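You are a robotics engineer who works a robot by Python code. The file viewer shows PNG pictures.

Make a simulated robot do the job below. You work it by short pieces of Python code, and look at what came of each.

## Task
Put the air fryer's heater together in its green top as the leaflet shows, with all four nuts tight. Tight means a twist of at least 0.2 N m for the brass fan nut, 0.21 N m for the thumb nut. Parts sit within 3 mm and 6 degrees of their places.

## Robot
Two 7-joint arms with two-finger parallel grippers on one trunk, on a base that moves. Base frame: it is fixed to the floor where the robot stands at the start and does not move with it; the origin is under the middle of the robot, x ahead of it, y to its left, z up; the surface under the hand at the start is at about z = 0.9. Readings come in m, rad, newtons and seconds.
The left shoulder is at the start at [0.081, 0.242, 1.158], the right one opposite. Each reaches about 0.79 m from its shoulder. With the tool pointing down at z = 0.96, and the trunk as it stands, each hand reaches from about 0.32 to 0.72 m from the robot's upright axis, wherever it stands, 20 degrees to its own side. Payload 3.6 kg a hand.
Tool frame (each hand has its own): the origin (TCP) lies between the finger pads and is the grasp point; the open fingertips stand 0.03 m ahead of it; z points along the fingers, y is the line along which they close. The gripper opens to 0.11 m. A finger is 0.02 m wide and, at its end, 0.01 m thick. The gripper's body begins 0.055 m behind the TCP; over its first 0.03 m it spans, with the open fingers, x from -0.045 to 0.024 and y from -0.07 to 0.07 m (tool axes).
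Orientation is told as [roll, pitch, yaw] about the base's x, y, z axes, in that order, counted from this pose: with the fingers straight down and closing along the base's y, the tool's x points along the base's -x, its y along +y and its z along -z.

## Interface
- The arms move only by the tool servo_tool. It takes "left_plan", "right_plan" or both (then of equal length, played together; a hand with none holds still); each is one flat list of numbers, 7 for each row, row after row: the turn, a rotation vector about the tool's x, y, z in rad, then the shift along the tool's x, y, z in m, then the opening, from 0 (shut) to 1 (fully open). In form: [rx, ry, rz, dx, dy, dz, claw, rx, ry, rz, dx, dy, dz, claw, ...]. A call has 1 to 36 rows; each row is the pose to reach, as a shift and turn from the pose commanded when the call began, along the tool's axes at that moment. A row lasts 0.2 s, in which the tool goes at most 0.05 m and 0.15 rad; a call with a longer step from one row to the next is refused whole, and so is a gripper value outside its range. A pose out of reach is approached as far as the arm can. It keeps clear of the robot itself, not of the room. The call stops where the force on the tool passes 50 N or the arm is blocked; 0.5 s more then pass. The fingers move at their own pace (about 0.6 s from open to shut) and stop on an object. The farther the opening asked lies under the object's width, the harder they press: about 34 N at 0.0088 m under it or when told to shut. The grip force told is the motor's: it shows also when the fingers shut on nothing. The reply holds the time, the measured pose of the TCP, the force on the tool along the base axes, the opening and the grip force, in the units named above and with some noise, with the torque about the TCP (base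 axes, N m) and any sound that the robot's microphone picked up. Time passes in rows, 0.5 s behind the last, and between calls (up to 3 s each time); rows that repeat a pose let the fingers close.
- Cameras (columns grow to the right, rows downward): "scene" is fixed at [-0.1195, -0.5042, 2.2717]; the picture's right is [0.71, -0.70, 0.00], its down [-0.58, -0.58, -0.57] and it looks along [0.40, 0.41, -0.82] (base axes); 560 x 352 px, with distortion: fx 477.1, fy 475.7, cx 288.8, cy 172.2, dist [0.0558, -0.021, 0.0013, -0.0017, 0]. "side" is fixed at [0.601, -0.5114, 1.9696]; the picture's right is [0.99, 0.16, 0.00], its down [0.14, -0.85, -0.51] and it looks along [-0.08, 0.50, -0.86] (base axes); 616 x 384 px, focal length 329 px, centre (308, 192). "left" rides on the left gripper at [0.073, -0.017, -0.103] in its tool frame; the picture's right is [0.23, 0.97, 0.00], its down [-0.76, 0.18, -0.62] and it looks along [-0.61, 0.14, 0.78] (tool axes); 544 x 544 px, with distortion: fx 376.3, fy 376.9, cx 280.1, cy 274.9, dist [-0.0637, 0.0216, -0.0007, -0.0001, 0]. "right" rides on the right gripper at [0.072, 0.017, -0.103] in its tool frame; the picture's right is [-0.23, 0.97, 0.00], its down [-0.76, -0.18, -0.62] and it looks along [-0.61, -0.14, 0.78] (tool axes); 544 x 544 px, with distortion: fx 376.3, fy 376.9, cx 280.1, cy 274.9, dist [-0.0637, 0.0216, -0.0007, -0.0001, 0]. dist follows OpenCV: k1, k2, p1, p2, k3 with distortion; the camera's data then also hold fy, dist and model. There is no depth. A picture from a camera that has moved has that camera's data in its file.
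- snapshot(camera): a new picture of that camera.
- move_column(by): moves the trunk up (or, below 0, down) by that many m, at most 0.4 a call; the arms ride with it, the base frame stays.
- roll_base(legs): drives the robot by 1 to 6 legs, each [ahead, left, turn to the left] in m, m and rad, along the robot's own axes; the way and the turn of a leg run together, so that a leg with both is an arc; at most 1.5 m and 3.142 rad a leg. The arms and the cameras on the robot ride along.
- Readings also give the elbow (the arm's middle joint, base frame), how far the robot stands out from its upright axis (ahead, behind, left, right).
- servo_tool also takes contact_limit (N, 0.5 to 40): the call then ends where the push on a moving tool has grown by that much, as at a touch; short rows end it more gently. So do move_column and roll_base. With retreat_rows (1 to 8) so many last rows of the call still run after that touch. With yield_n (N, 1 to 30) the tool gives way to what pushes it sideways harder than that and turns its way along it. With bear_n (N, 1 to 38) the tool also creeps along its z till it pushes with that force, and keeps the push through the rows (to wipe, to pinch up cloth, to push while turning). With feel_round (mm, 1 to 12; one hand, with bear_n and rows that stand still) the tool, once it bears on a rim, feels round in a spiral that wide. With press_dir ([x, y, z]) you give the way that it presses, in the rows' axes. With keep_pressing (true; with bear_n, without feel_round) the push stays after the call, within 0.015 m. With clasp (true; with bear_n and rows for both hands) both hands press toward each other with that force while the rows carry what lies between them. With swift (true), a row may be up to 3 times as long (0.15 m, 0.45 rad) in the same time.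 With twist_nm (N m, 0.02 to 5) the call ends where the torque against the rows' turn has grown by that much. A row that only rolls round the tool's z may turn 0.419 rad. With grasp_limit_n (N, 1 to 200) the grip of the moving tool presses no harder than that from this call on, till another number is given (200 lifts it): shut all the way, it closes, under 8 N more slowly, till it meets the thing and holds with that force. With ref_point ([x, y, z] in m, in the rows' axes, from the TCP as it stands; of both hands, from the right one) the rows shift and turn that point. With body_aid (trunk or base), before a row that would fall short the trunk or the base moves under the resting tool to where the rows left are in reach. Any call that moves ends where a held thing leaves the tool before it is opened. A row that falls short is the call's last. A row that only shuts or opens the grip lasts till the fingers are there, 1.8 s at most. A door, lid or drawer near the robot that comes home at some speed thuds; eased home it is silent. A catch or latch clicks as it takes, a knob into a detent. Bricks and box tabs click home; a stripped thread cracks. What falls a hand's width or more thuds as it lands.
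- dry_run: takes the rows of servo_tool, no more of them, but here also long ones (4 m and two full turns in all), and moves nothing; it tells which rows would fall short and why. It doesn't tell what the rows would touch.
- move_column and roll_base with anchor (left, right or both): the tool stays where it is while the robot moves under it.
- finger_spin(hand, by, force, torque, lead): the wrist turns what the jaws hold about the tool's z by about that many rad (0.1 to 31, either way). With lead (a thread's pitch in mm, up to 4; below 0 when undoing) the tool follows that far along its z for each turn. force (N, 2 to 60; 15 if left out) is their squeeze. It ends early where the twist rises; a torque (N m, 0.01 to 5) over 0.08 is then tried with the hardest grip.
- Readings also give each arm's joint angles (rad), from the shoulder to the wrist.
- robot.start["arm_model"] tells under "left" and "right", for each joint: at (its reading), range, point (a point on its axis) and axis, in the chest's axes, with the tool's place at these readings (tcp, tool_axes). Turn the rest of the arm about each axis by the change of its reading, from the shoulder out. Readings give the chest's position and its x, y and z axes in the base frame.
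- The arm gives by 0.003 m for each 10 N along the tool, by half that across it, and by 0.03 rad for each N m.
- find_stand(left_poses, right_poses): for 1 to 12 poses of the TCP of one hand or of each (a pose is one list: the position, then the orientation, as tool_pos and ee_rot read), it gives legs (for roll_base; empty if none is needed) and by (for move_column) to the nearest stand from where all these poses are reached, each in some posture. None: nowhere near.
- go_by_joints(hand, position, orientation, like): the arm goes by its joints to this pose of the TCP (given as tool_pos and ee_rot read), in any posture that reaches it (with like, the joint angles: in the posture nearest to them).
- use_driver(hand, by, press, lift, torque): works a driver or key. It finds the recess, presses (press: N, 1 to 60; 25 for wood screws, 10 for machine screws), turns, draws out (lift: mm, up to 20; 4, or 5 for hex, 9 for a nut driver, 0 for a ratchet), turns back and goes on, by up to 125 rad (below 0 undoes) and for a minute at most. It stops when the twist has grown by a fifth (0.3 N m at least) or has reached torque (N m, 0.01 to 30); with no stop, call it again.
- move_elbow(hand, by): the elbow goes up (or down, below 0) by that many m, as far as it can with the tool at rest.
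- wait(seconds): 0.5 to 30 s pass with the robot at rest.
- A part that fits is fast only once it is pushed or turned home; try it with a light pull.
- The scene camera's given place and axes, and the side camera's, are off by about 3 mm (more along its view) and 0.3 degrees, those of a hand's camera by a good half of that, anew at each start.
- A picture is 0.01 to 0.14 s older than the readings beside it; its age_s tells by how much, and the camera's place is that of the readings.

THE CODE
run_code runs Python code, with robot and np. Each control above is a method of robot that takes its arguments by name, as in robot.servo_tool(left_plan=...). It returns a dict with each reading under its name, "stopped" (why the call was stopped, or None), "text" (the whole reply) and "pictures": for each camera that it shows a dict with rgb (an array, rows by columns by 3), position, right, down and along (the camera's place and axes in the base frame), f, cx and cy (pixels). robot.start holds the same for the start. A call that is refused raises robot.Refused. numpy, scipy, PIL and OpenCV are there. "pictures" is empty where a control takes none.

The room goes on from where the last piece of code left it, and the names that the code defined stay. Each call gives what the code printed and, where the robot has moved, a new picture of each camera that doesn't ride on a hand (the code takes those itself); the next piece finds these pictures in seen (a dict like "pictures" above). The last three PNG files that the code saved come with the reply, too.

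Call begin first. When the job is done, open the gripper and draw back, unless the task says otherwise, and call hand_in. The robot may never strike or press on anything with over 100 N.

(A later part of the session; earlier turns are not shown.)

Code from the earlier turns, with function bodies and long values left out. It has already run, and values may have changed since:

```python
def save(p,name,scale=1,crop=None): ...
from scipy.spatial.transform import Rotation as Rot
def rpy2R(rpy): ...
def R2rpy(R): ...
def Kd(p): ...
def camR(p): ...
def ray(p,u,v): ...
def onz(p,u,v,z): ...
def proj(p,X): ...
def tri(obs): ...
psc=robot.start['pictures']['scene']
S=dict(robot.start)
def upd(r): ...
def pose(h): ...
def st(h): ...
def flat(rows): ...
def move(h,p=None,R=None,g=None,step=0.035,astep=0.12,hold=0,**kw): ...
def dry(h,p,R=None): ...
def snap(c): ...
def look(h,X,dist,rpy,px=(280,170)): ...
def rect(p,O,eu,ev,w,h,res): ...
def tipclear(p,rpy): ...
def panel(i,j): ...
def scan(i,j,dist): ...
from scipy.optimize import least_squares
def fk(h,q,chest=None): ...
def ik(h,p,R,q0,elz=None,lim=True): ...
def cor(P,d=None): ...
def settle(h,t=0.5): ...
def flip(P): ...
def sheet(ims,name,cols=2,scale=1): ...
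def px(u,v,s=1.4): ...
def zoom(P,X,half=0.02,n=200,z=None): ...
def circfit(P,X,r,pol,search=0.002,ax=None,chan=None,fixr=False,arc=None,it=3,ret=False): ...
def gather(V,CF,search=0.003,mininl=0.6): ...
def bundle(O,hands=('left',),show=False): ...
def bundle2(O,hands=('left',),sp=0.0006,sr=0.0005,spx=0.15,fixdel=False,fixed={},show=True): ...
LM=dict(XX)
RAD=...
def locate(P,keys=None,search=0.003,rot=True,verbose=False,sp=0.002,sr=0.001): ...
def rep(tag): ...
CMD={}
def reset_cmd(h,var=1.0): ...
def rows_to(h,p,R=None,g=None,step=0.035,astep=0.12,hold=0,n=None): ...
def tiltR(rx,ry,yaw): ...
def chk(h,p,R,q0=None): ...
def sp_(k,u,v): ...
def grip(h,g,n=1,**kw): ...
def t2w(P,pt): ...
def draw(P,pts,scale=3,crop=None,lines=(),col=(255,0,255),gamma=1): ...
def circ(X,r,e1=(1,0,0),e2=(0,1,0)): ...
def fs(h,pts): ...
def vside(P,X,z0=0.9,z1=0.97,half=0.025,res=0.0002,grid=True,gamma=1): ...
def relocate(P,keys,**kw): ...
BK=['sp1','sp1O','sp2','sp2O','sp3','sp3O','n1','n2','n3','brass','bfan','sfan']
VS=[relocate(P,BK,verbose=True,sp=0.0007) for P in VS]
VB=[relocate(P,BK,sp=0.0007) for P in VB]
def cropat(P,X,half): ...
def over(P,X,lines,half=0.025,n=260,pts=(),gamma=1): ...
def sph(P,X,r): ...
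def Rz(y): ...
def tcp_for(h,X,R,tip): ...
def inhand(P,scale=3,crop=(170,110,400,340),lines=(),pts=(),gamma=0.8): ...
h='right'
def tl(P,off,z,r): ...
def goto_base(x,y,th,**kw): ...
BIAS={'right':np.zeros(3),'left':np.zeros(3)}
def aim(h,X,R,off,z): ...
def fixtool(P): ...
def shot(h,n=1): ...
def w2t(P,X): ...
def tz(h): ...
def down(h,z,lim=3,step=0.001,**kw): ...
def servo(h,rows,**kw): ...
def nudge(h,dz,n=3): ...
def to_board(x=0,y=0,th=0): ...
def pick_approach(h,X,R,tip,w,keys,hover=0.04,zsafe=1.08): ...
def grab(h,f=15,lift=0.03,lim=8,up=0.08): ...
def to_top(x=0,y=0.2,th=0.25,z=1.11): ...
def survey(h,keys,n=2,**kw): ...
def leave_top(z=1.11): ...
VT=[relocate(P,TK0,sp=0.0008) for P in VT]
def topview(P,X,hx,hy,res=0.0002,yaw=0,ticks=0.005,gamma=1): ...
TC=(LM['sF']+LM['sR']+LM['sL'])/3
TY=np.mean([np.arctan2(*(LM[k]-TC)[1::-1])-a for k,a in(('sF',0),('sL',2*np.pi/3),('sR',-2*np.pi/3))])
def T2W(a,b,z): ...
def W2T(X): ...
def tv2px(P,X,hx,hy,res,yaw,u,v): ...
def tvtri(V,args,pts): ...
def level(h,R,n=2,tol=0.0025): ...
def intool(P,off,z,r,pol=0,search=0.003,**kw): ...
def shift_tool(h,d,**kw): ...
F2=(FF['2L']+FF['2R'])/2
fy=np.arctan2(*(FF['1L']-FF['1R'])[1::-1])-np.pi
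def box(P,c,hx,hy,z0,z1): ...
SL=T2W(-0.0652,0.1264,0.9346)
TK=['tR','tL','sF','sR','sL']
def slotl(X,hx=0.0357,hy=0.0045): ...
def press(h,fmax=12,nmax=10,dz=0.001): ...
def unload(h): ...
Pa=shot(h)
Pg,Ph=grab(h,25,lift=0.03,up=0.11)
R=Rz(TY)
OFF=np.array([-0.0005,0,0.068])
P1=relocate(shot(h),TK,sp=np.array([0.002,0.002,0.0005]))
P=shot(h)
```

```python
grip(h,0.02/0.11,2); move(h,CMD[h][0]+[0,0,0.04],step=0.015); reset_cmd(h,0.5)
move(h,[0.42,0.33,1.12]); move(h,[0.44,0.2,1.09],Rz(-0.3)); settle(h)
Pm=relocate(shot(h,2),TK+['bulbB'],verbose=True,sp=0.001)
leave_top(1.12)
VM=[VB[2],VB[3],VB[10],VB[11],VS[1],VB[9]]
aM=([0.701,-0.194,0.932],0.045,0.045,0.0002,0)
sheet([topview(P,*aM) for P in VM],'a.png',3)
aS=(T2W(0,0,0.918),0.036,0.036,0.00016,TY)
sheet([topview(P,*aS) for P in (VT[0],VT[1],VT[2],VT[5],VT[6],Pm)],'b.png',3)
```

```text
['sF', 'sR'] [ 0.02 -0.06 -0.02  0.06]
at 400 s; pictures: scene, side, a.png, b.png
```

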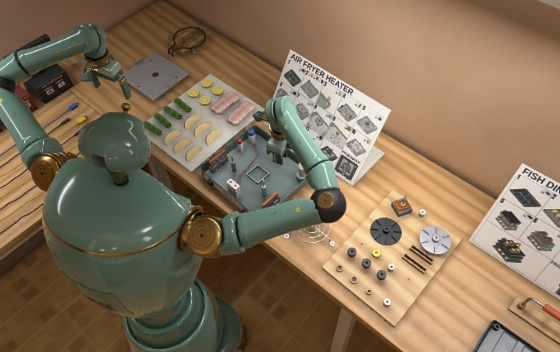

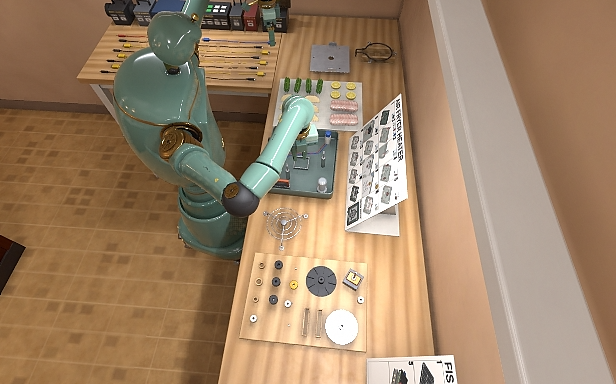

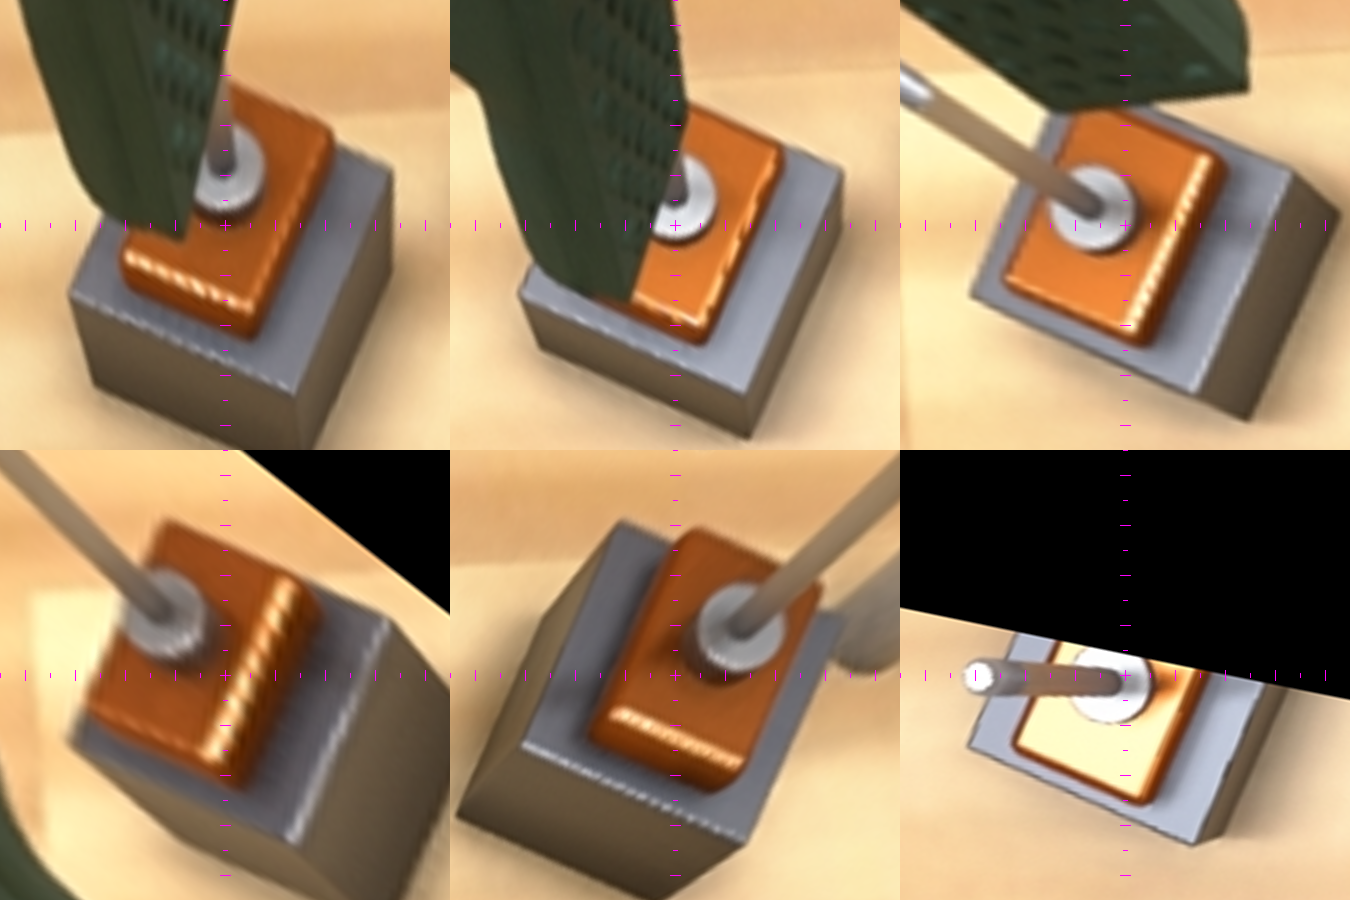

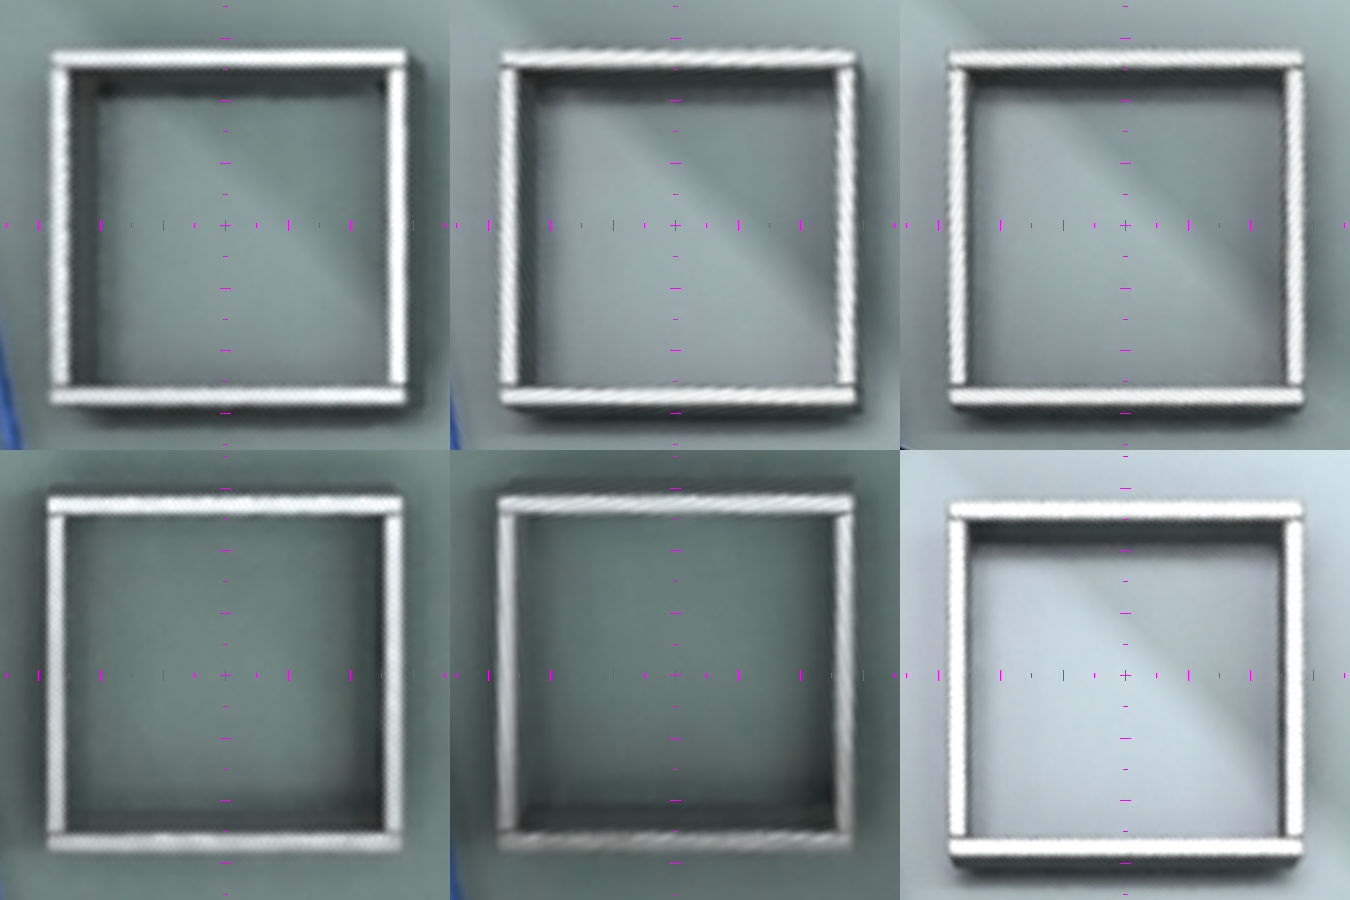

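```python
print(tri([tv2px(VB[3],*aM,300,437),tv2px(VB[10],*aM,348,421),tv2px(VB[9],*aM,322,383)]))
print(tri([tv2px(VB[2],*aM,296,393),tv2px(VB[3],*aM,297,393),tv2px(VB[10],*aM,297,393),tv2px(VB[11],*aM,294,393),tv2px(VS[1],*aM,296,393),tv2px(VB[9],*aM,295,395)]))
print('leg',onz(psc,345,312,0.86),onz(psc,133,178,0.86),onz(psc,120,172,0.86))
MO=np.array([0.6993,-0.1953]); my=-0.408-np.pi/2
to_board(0.07,-0.02,0)
R=Rz(my)
print(dry(h,aim(h,MO,R,[0,0,0],1.09),R))
move(h,aim(h,MO,R,[0,0,0],1.09),R,g=0.068/0.11); move(h,aim(h,MO,R,[0,0,0],1.0),R); level(h,R)
Ps=survey(h,BK,2,verbose=True,search=0.005); P=Ps[-1]
def sq(P,c,z,a,hs=0.0245):
    return np.array([[c[0]+hs*(sx*np.cos(a)-sy*np.sin(a)),c[1]+hs*(sx*np.sin(a)+sy*np.cos(a)),z] for sx,sy in((1,1),(1,-1),(-1,-1),(-1,1),(1,1))])
save(inhand(P,4,crop=(130,60,430,340),lines=[sq(P,MO,0.932,-0.408),circ([*MO,0.998],0.0027),circ([*MO,0.943],0.008)]),'a.png')
```

```text
(array([ 0.6674, -0.2079,  0.9115]), [0.13, 0.24, 0.17])
(array([ 0.6672, -0.2082,  0.9322]), [0.0, 0.21, 0.29, 0.19, 0.17, 0.26])
leg [ 0.3329 -0.2859  0.86  ] [0.1616 0.5649 0.86  ] [0.1439 0.6191 0.86  ]
base [0.0691, -0.0217, -0.004] None []
every row is in reach
rpy [-0.001, 0.0, -1.977]
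no landmarks
no landmarks
code40:11: RuntimeWarning: Mean of empty slice.
  E=np.array(E); BIAS[h]=E.mean(0); print('true-cmd',np.round(E*1000,2).tolist())
numpy/_core/_methods.py:144: RuntimeWarning: invalid value encountered in scalar divide
  ret = ret.dtype.type(ret / rcount)
true-cmd []
at 408 s; pictures: scene, side, a.png
```

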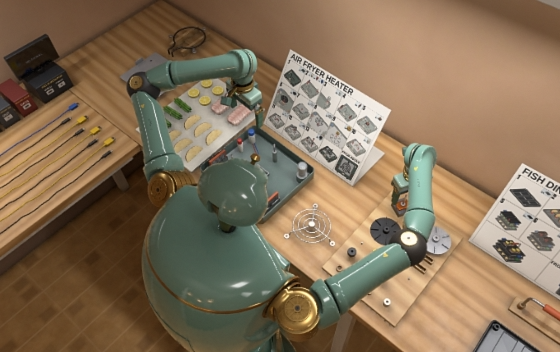

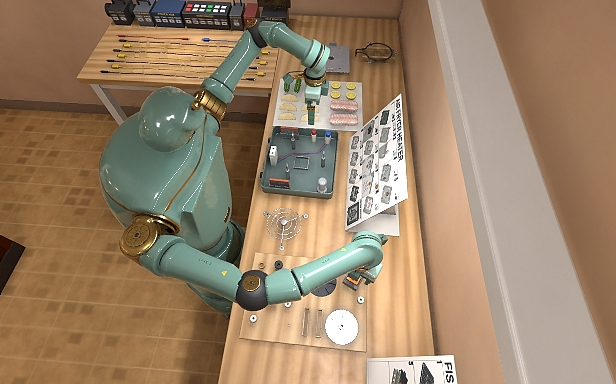

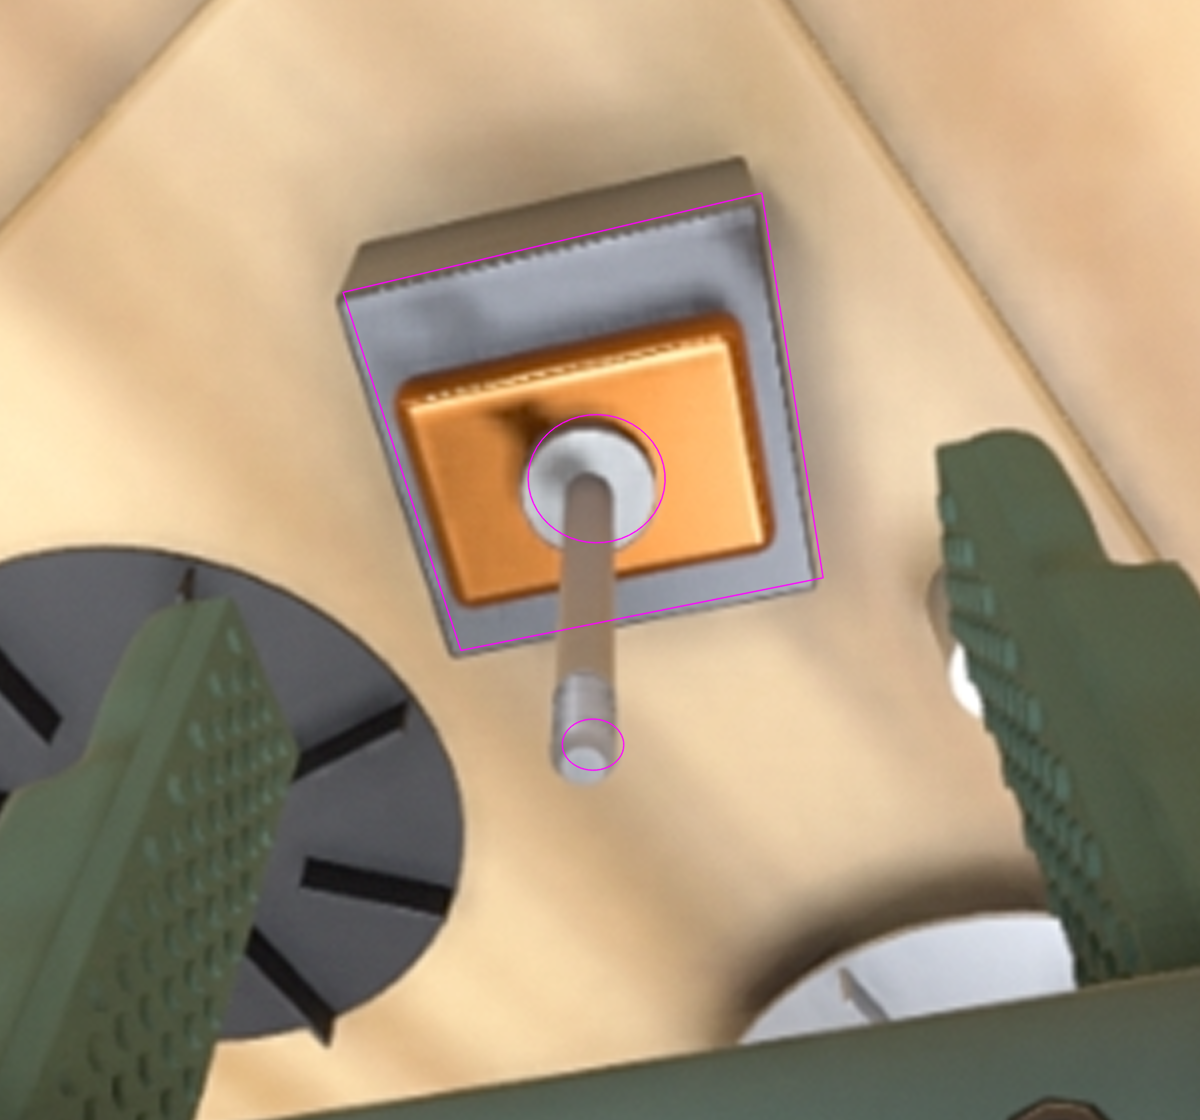

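```python
def survey(h,keys,n=2,**kw):
    Ps=[];E=[]
    for k in range(n):
        if k>0: move(h,CMD[h][0]+[0,0,0.003*(1 if k%2 else -1)])
        P=relocate(shot(h),keys,search=kw.get('search',0.004),sp=np.array([0.003,0.003,kw.get('sz',0.0006)]),verbose=kw.get('verbose',False))
        CMD[h][2]=0.0
        if 'off' in P: E.append(P['tool'][0]-CMD[h][0])
        Ps.append(P)
    if E: BIAS[h]=np.mean(E,0); print('true-cmd',np.round(np.array(E)*1000,2).tolist())
    return Ps
def uncrop(pts,scale,crop): return (np.array(pts,float)+0.5)/scale-0.5+np.array(crop[:2])
def pnp(P,X0,U,sp=(0.003,0.003,0.0006),sr=0.001,spx=0.3):
    P=cor(P); tp,tR=P['tool']; X0=np.array(X0,float)
    def f(d):
        X=X0-d[:3]-tp; X=X-np.cross(d[3:],X)+tp
        return np.r_[(proj(P,X)-U).ravel()/spx,d[:3]/np.array(sp),d[3:]/sr]
    s=least_squares(f,np.zeros(6),x_scale=0.001); o=s.x; print('pnp',np.round(o*1000,2),'res',np.round(s.fun[:-6]*spx,2))
    Q=dict(P); dR=Rot.from_rotvec(o[3:]).as_matrix()
    Q['pos0']=tp+dR@(P['pos0']-tp)+o[:3]; Q['R0']=dR@P['R0']; Q['tool']=(tp+o[:3],dR@tR); Q['off']=o; return cor(Q)
BIAS[h]=np.zeros(3)
U=uncrop([(338,297),(756,200),(816,586),(452,657)],4,(130,60)); Xs=sq(P,MO,0.9322,-0.408)[:4]
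pu=proj(P,Xs); Xs=np.array([Xs[np.argmin(np.linalg.norm(pu-u,axis=1))] for u in U])
Q=pnp(P,Xs,U); BIAS[h]=Q['tool'][0]-CMD[h][0]; print(BIAS[h])
c=circfit(Q,[*MO,0.944],0.008,-1,0.002); print(c)
move(h,aim(h,MO,R,[0,0,0],0.985),R,step=0.01)
r=move(h,aim(h,MO,R,[0,0,0],0.953),R,step=0.004,contact_limit=4); st(h)
P=shot(h); save(inhand(P,3,crop=(110,60,450,340),lines=box(P,(0,0),0.0245,0.0245,0.0208,0.0415)),'a.png')
```

```text
pnp [ 0.96  0.02 -0.52  0.32  0.03  1.33] res [-0.5   0.44 -0.22  0.02  0.23 -0.43  0.62 -0.15]
[ 0.001   0.     -0.0006]
{'X': array([ 0.699 , -0.1954,  0.944 ]), 'r': 0.007657930062319903, 'inl': 0.8611111111111112, 'uv': array([276.6333, 182.7567])}
right p [ 0.6971 -0.195   0.9541] rpy [-0.001  0.    -1.977] F [-0.2, -0.2, 0.2] M [0.01, -0.03, 0.01] w 0.0684 gf 0.0 stop None
at 411 s; pictures: scene, side, a.png
```

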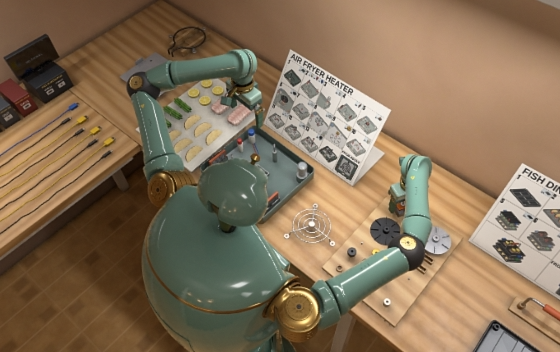

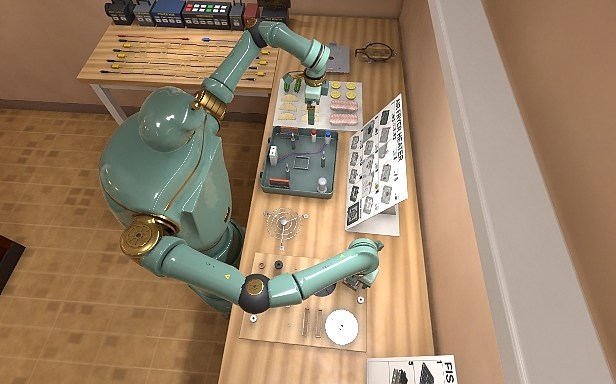

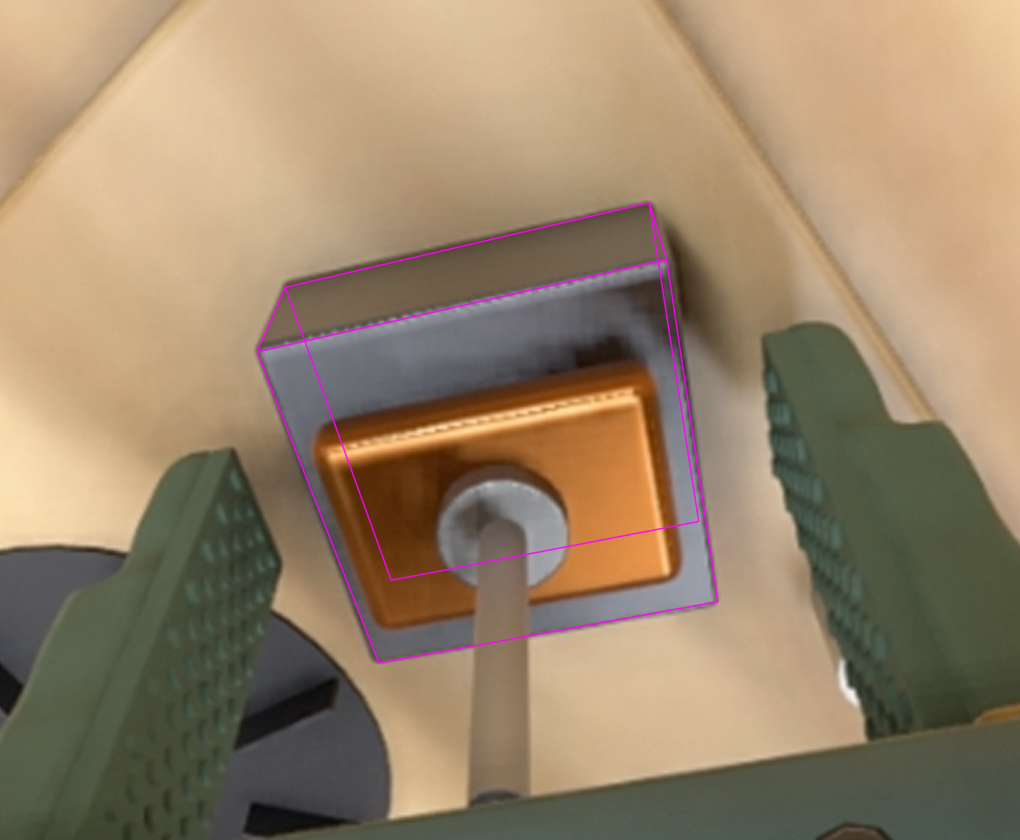

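```python
Pg,Ph=grab(h,40,lift=0.02,lim=12,up=0.12); upd(robot.wait(seconds=0.6)); st(h)
move(h,[0.55,-0.2,1.12],Rz(-1.2))
goto_base(0.0,-0.02,0)
to_top(0,0.2,0.3,z=1.12)
R=Rz(TY); OFF=np.array([0,0,0.0415])
print(dry(h,aim(h,TC,R,OFF,1.11),R))
move(h,aim(h,TC,R,OFF,1.11),R); move(h,aim(h,TC,R,OFF,1.04),R,step=0.015); level(h,R); st(h)
Ps=survey(h,TK,2,verbose=True,search=0.005); P=Ps[-1]
sheet([inhand(Ph,2.5,crop=(110,0,450,340),lines=box(Ph,(0,0),0.0245,0.0245,0.0208,0.0415)),inhand(P,2.5,crop=(110,0,450,340),lines=box(P,(0,0),0.0245,0.0245,0.0208,0.0415)+[sq(P,TC,0.917,TY,0.0256)])],'a.png')
```

```text
right p [ 0.6976 -0.1951  0.9544] rpy [-0.002  0.    -1.977] F [-0.4, 0.5, -0.1] M [0.0, -0.05, 0.03] w 0.0496 gf 33.7 stop None
right p [ 0.6971 -0.1962  0.9738] rpy [-0.002  0.    -1.979] F [0.1, 0.2, -3.9] M [0.01, 0.0, -0.02] w 0.0496 gf 34.1 stop None
right p [ 0.6983 -0.1963  1.0939] rpy [-0.003  0.001 -1.977] F [-0.3, -0.2, -4.1] M [0.02, -0.03, -0.03] w 0.0496 gf 34.3 stop None
base [-0.0009, -0.0195, 0.001] None []
base [-0.0006, 0.1986, 0.298] None []
every row is in reach
rpy [0.007, -0.003, 0.038]
right p [0.4551 0.2367 1.04  ] rpy [ 0.007 -0.003  0.038] F [-0.3, -0.3, -4.4] M [-0.01, -0.01, 0.0] w 0.0496 gf 34.1 stop None
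['sF', 'sR', 'sL'] [-0.04 -0.14  0.02  0.06  0.    0.  ]
['sF', 'sR', 'sL'] [-0.01 -0.11  0.05  0.09 -0.04 -0.04]
true-cmd [[-0.48, -2.19, -1.14], [-1.22, -1.72, -1.82]]
at 428 s; pictures: scene, side, a.png
```

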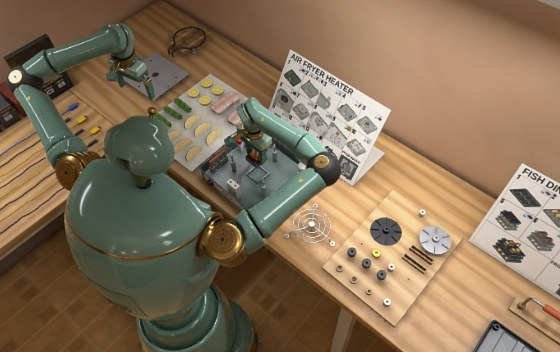

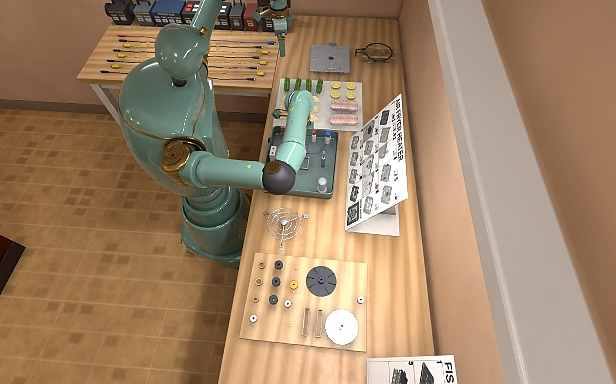

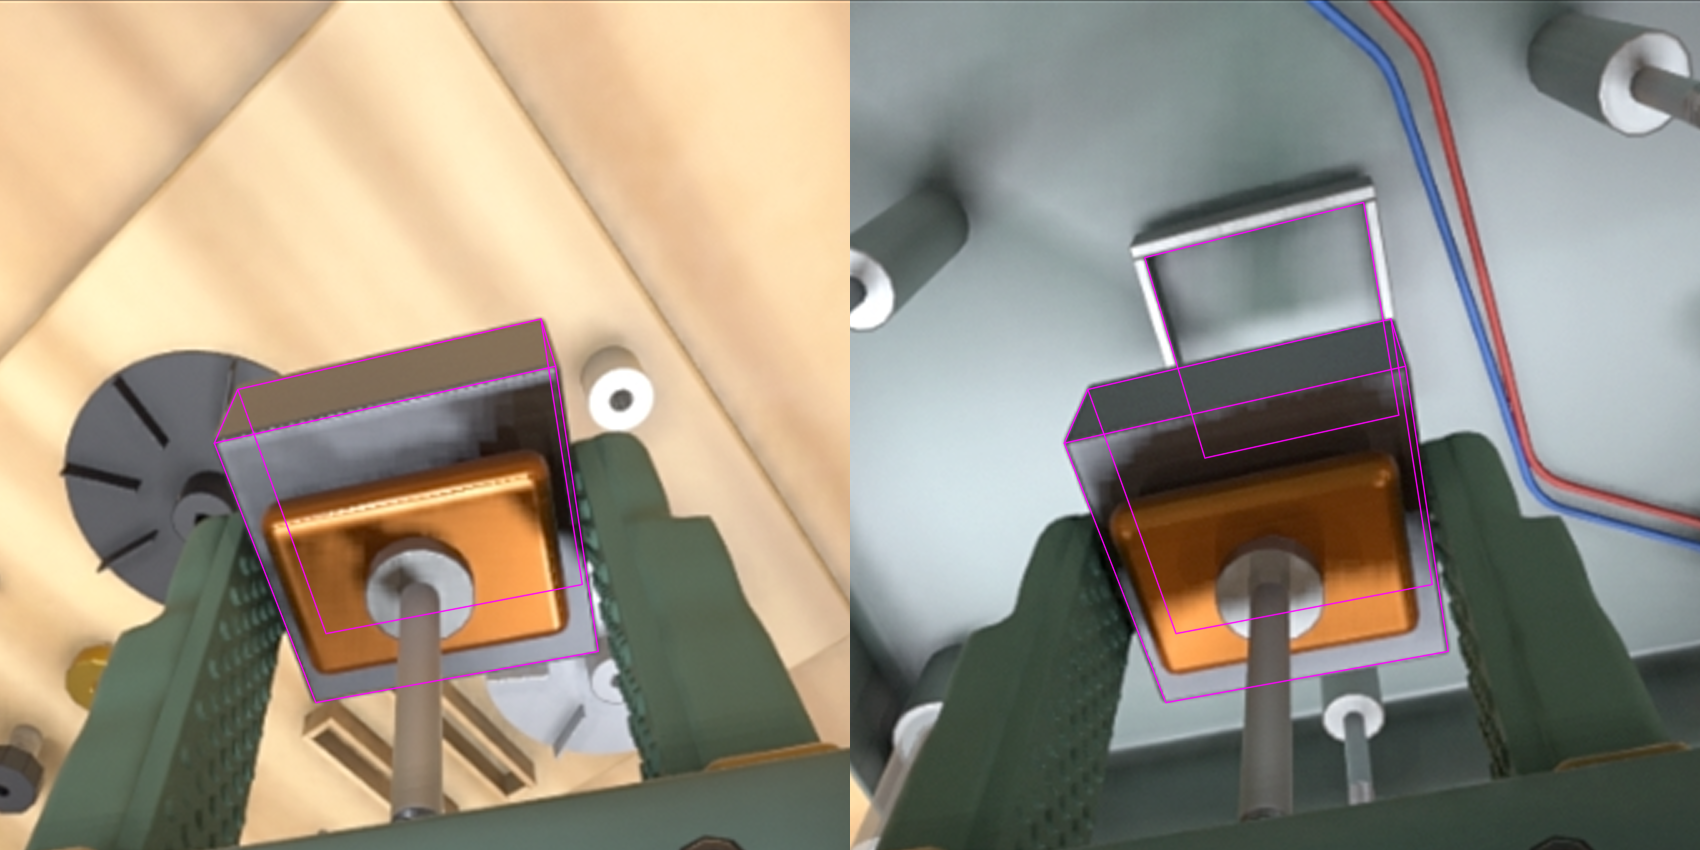

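```python
move(h,aim(h,TC,R,OFF,0.99),R,step=0.01,contact_limit=5)
move(h,aim(h,TC,R,OFF,0.9645),R,step=0.004,contact_limit=4); st(h)
P=shot(h,2)
save(inhand(P,5,crop=(170,90,390,230),lines=box(P,(0,0),0.0248,0.0248,0.0208,0.0415)[1:2]+[sq(P,TC,0.917,TY,0.0256)]),'a.png')
save(inhand(P,5,crop=(170,90,390,230)),'b.png')
```

```text
right p [0.4542 0.2375 0.9649] rpy [ 0.007 -0.003  0.038] F [0.0, -0.3, -4.2] M [0.02, 0.0, 0.01] w 0.0496 gf 34.7 stop None
at 433 s; pictures: scene, side, a.png, b.png
```

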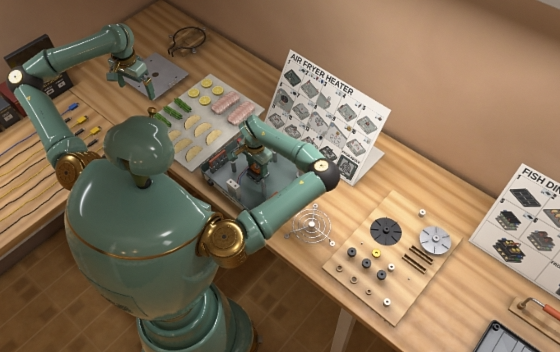

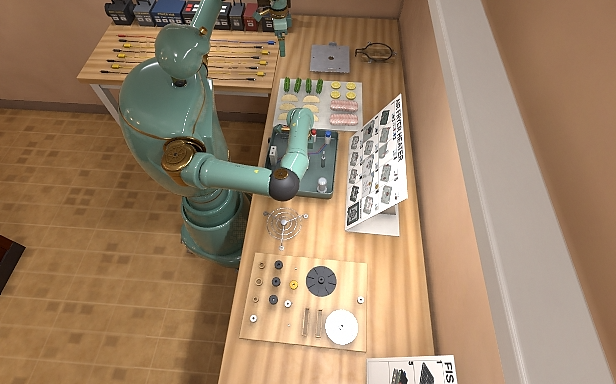

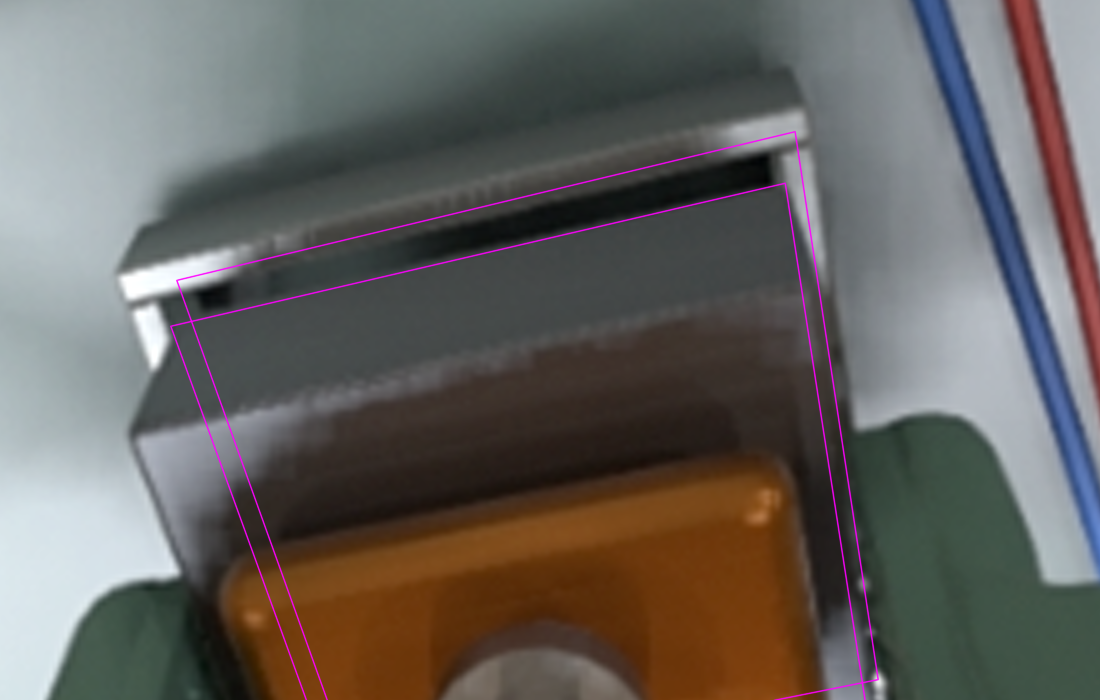

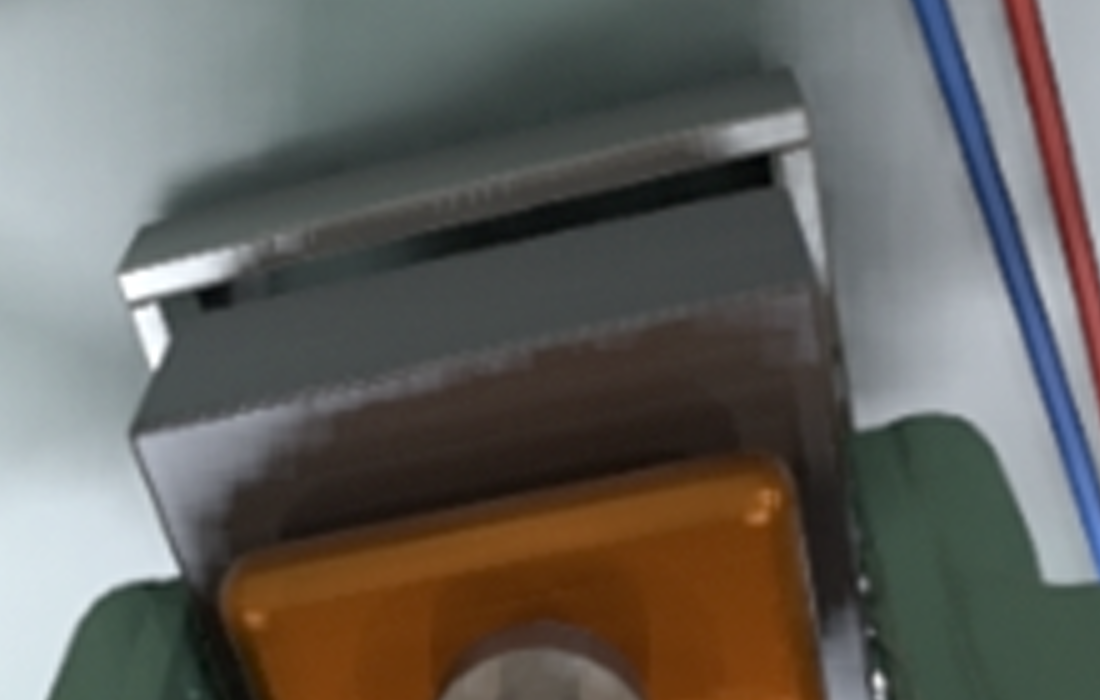

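```python
def match(P,Xs,U): pu=proj(cor(P),Xs); return np.array([Xs[np.argmin(np.linalg.norm(pu-u,axis=1))] for u in U])
U=uncrop([(157,301),(775,152)],5,(170,90)); Xs=match(P,sq(P,TC,0.917,TY,0.0256)[:4],U)
Q=pnp(P,Xs,U); print(Q['tool'][0],CMD[h][0]+BIAS[h]); BIAS[h]=Q['tool'][0]-CMD[h][0]
move(h,aim(h,TC,Q['tool'][1],OFF,0.9625),step=0.002)
P1=shot(h,2)
r=down(h,0.944,5.5)
P=shot(h,2)
sheet([inhand(P1,3.5,crop=(170,90,390,230)),inhand(P,3.5,crop=(170,90,390,230))],'a.png')
```

```text
pnp [-1.12  1.82 -0.69  0.08 -0.04 -0.1 ] res [ 0.19 -0.14 -0.17  0.09]
[0.454 0.238 0.964] [0.4543 0.2374 0.9645]
STOPPED: stopped in row 19 (right hand): the force on the tool changed by as much as was asked; the commanded pose now lies on the row's line, as far along as the tool got
z true 0.9488 F [-1.3, -0.8, -4.1] M [-0.02, 0.04, 0.02] w 0.0496
at 438 s; pictures: scene, side, a.png
```

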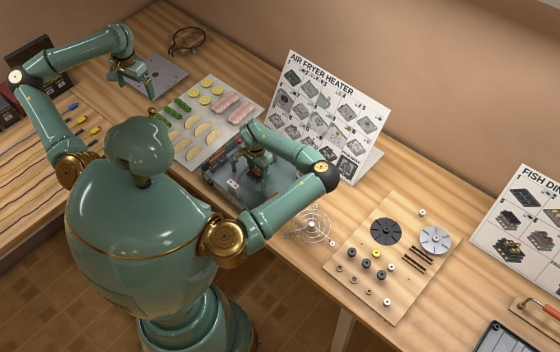

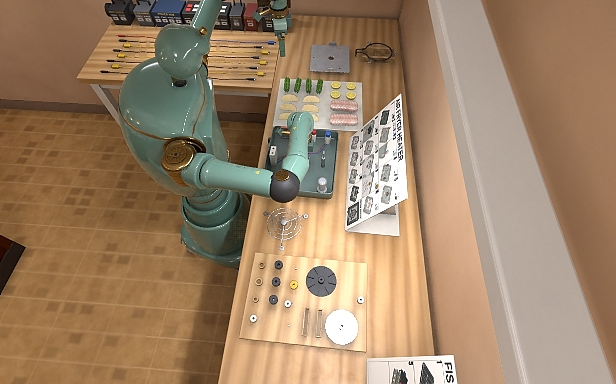

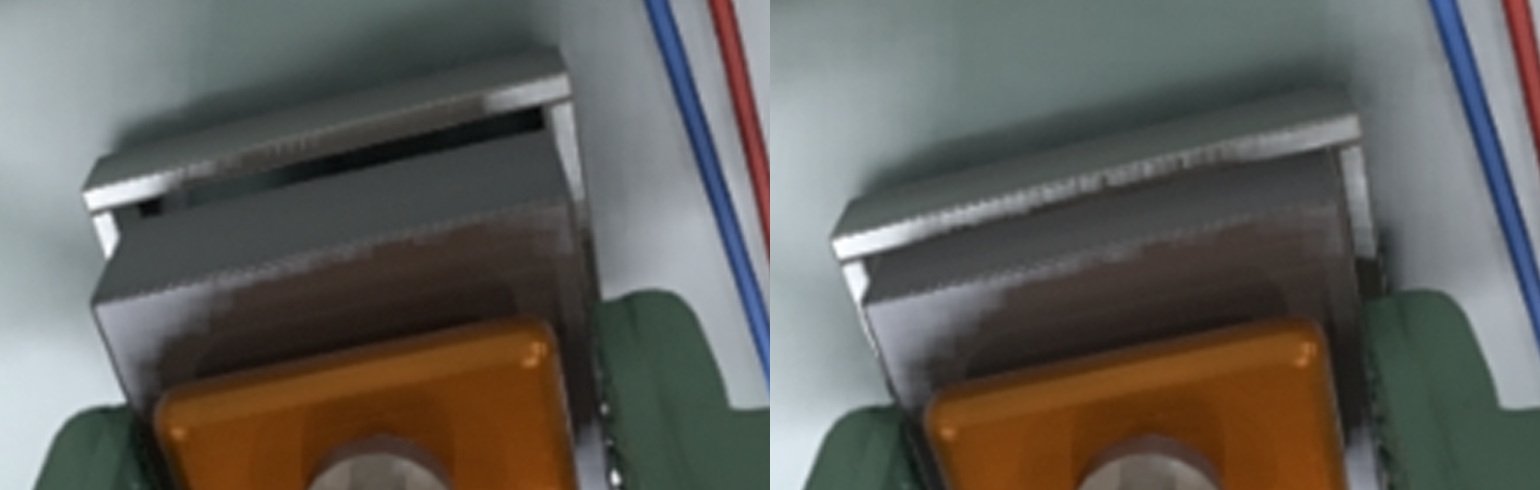

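```python
CMD[h][2]=0; press(h,8); unload(h)
grip(h,0.062/0.11,2); st(h); move(h,CMD[h][0]+[0,0,0.10],step=0.015); reset_cmd(h,0.5)
Ps=survey(h,TK,1,verbose=True); P=Ps[-1]
c=circfit(P,[*TC[:2],0.940],0.0077,-1,0.002); print(c)
save(inhand(P,4,crop=(130,40,430,300),lines=[sq(P,TC,0.928,TY),circ([*TC[:2],0.994],0.0027),circ([*TC[:2],0.940],0.0077)]),'a.png')
```

```text
press 1.0 z 0.9487 F [-1.3, -0.7, -2.1] M [-0.04, 0.09, 0.05]
press 2.0 z 0.9486 F [-1.2, -0.7, 1.2] M [-0.14, 0.16, 0.07]
press 3.0 z 0.9486 F [-0.6, -0.4, 3.8] M [-0.24, 0.11, 0.05]
press 4.0 z 0.9485 F [-1.7, -0.1, 6.4] M [-0.25, 0.13, 0.03]
press 5.0 z 0.9485 F [-1.3, -1.4, 7.8] M [-0.32, 0.1, 0.03]
press 6.0 z 0.9485 F [-0.9, -1.7, 10.4] M [-0.33, 0.09, 0.04]
unloaded [-0.9, -0.1, 0.9] 0.9486
right p [0.4559 0.2384 0.9483] rpy [ 0.007 -0.005  0.04 ] F [-0.5, -0.4, -0.5] M [-0.01, -0.02, 0.02] w 0.0617 gf 0.1 stop None
['sF', 'sR', 'sL'] [-0.02 -0.1  -0.06  0.12  0.07 -0.03]
true-cmd [[-0.92, -0.01, -0.59]]
{'X': array([0.454 , 0.2376, 0.94  ]), 'r': 0.007546764594297022, 'inl': 0.6805555555555556, 'uv': array([278.6747, 142.5068])}
at 446 s; pictures: scene, side, a.png
```

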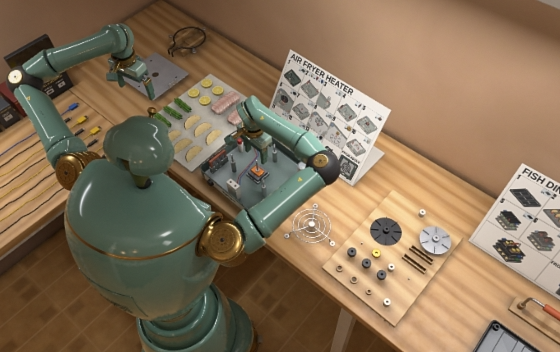

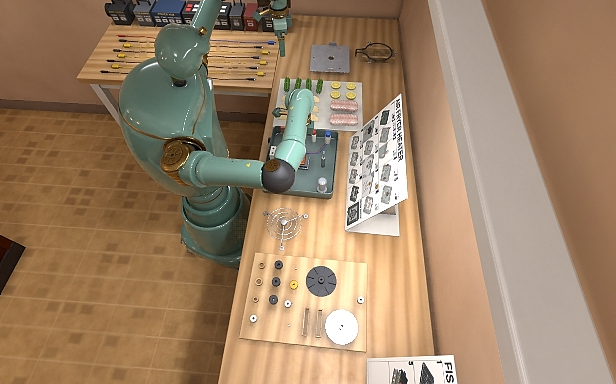

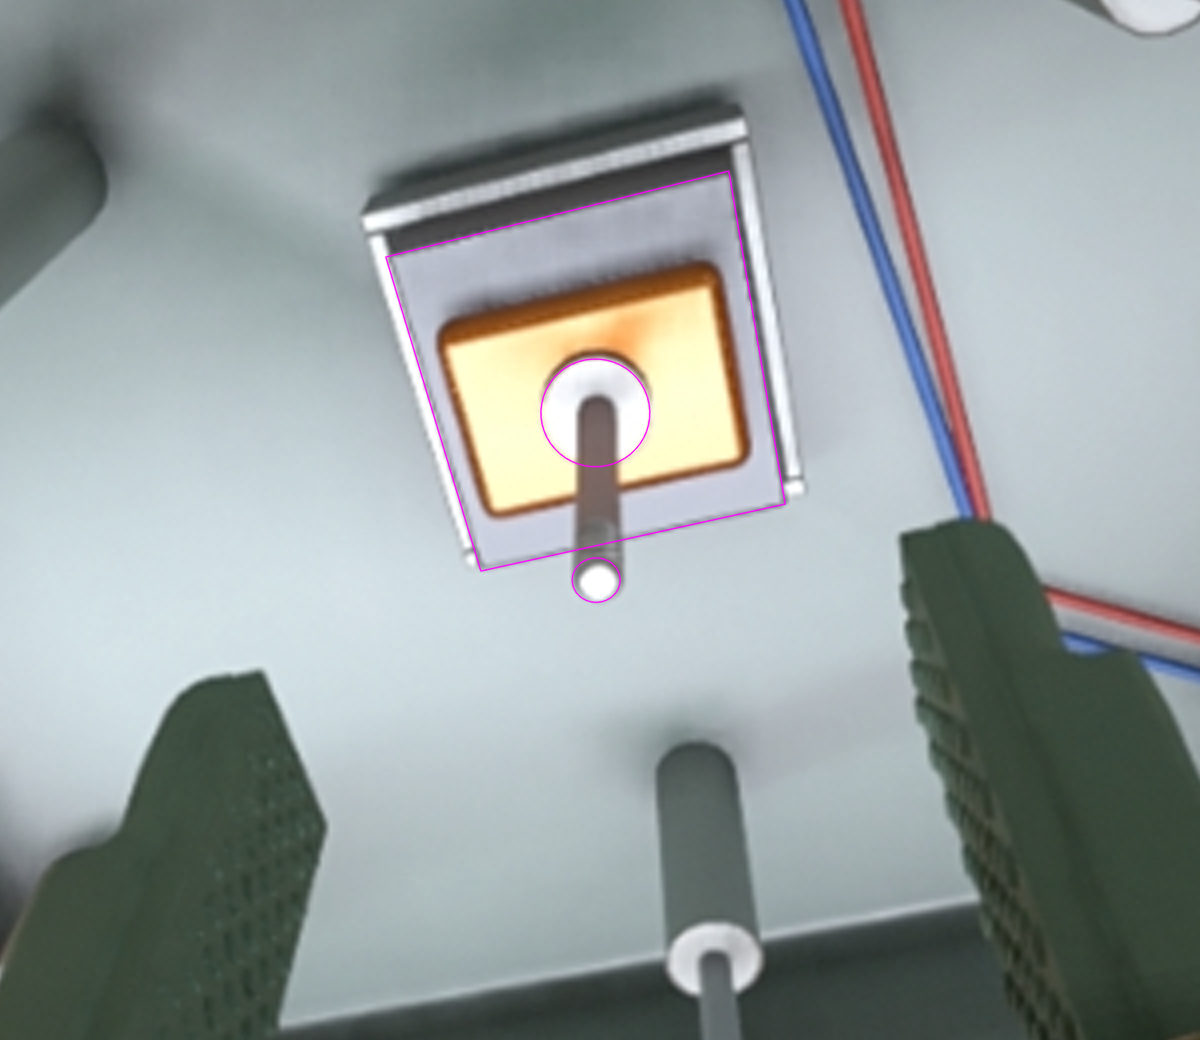

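```python
SH=np.array([0.4541,0.2376]); LM['collar']=np.array([*SH,0.940]); RAD['collar']=(0.0076,-1)
leave_top(1.12); to_board(0.02,-0.02,0)
R=Rz(-1.5); BF=LM['bfan']
move(h,aim(h,BF,R,[0,0,0],1.07),R,g=0.06/0.11); move(h,aim(h,BF,R,[-0.03,0,0],0.985),R)
Ps=survey(h,BK,2,verbose=True,search=0.005); P=shot(h,4); P=relocate(P,BK,sp=0.001)
sheet([topview(P,BF,0.012,0.012,0.00004,gamma=0.6),topview(P,[*BF[:2],0.92],0.06,0.06,0.0002,gamma=0.6)],'a.png')
sheet([topview(V,[*BF[:2],0.92],0.056,0.056,0.00025,gamma=0.6) for V in (VS[1],VB[2],VB[5],VB[9],VB[10],VB[11])],'b.png',3)
```

```text
base [0.023, -0.0215, 0.003] None []
['sp3', 'n2', 'bfan'] [-0.04 -0.09 -0.07  0.03  0.1   0.07]
['sp3', 'n2', 'bfan'] [-0.04 -0.05 -0.06  0.04  0.09  0.02]
true-cmd [[2.9, 0.05, 0.94], [3.13, 0.18, 0.68]]
at 456 s; pictures: scene, side, a.png, b.png
```

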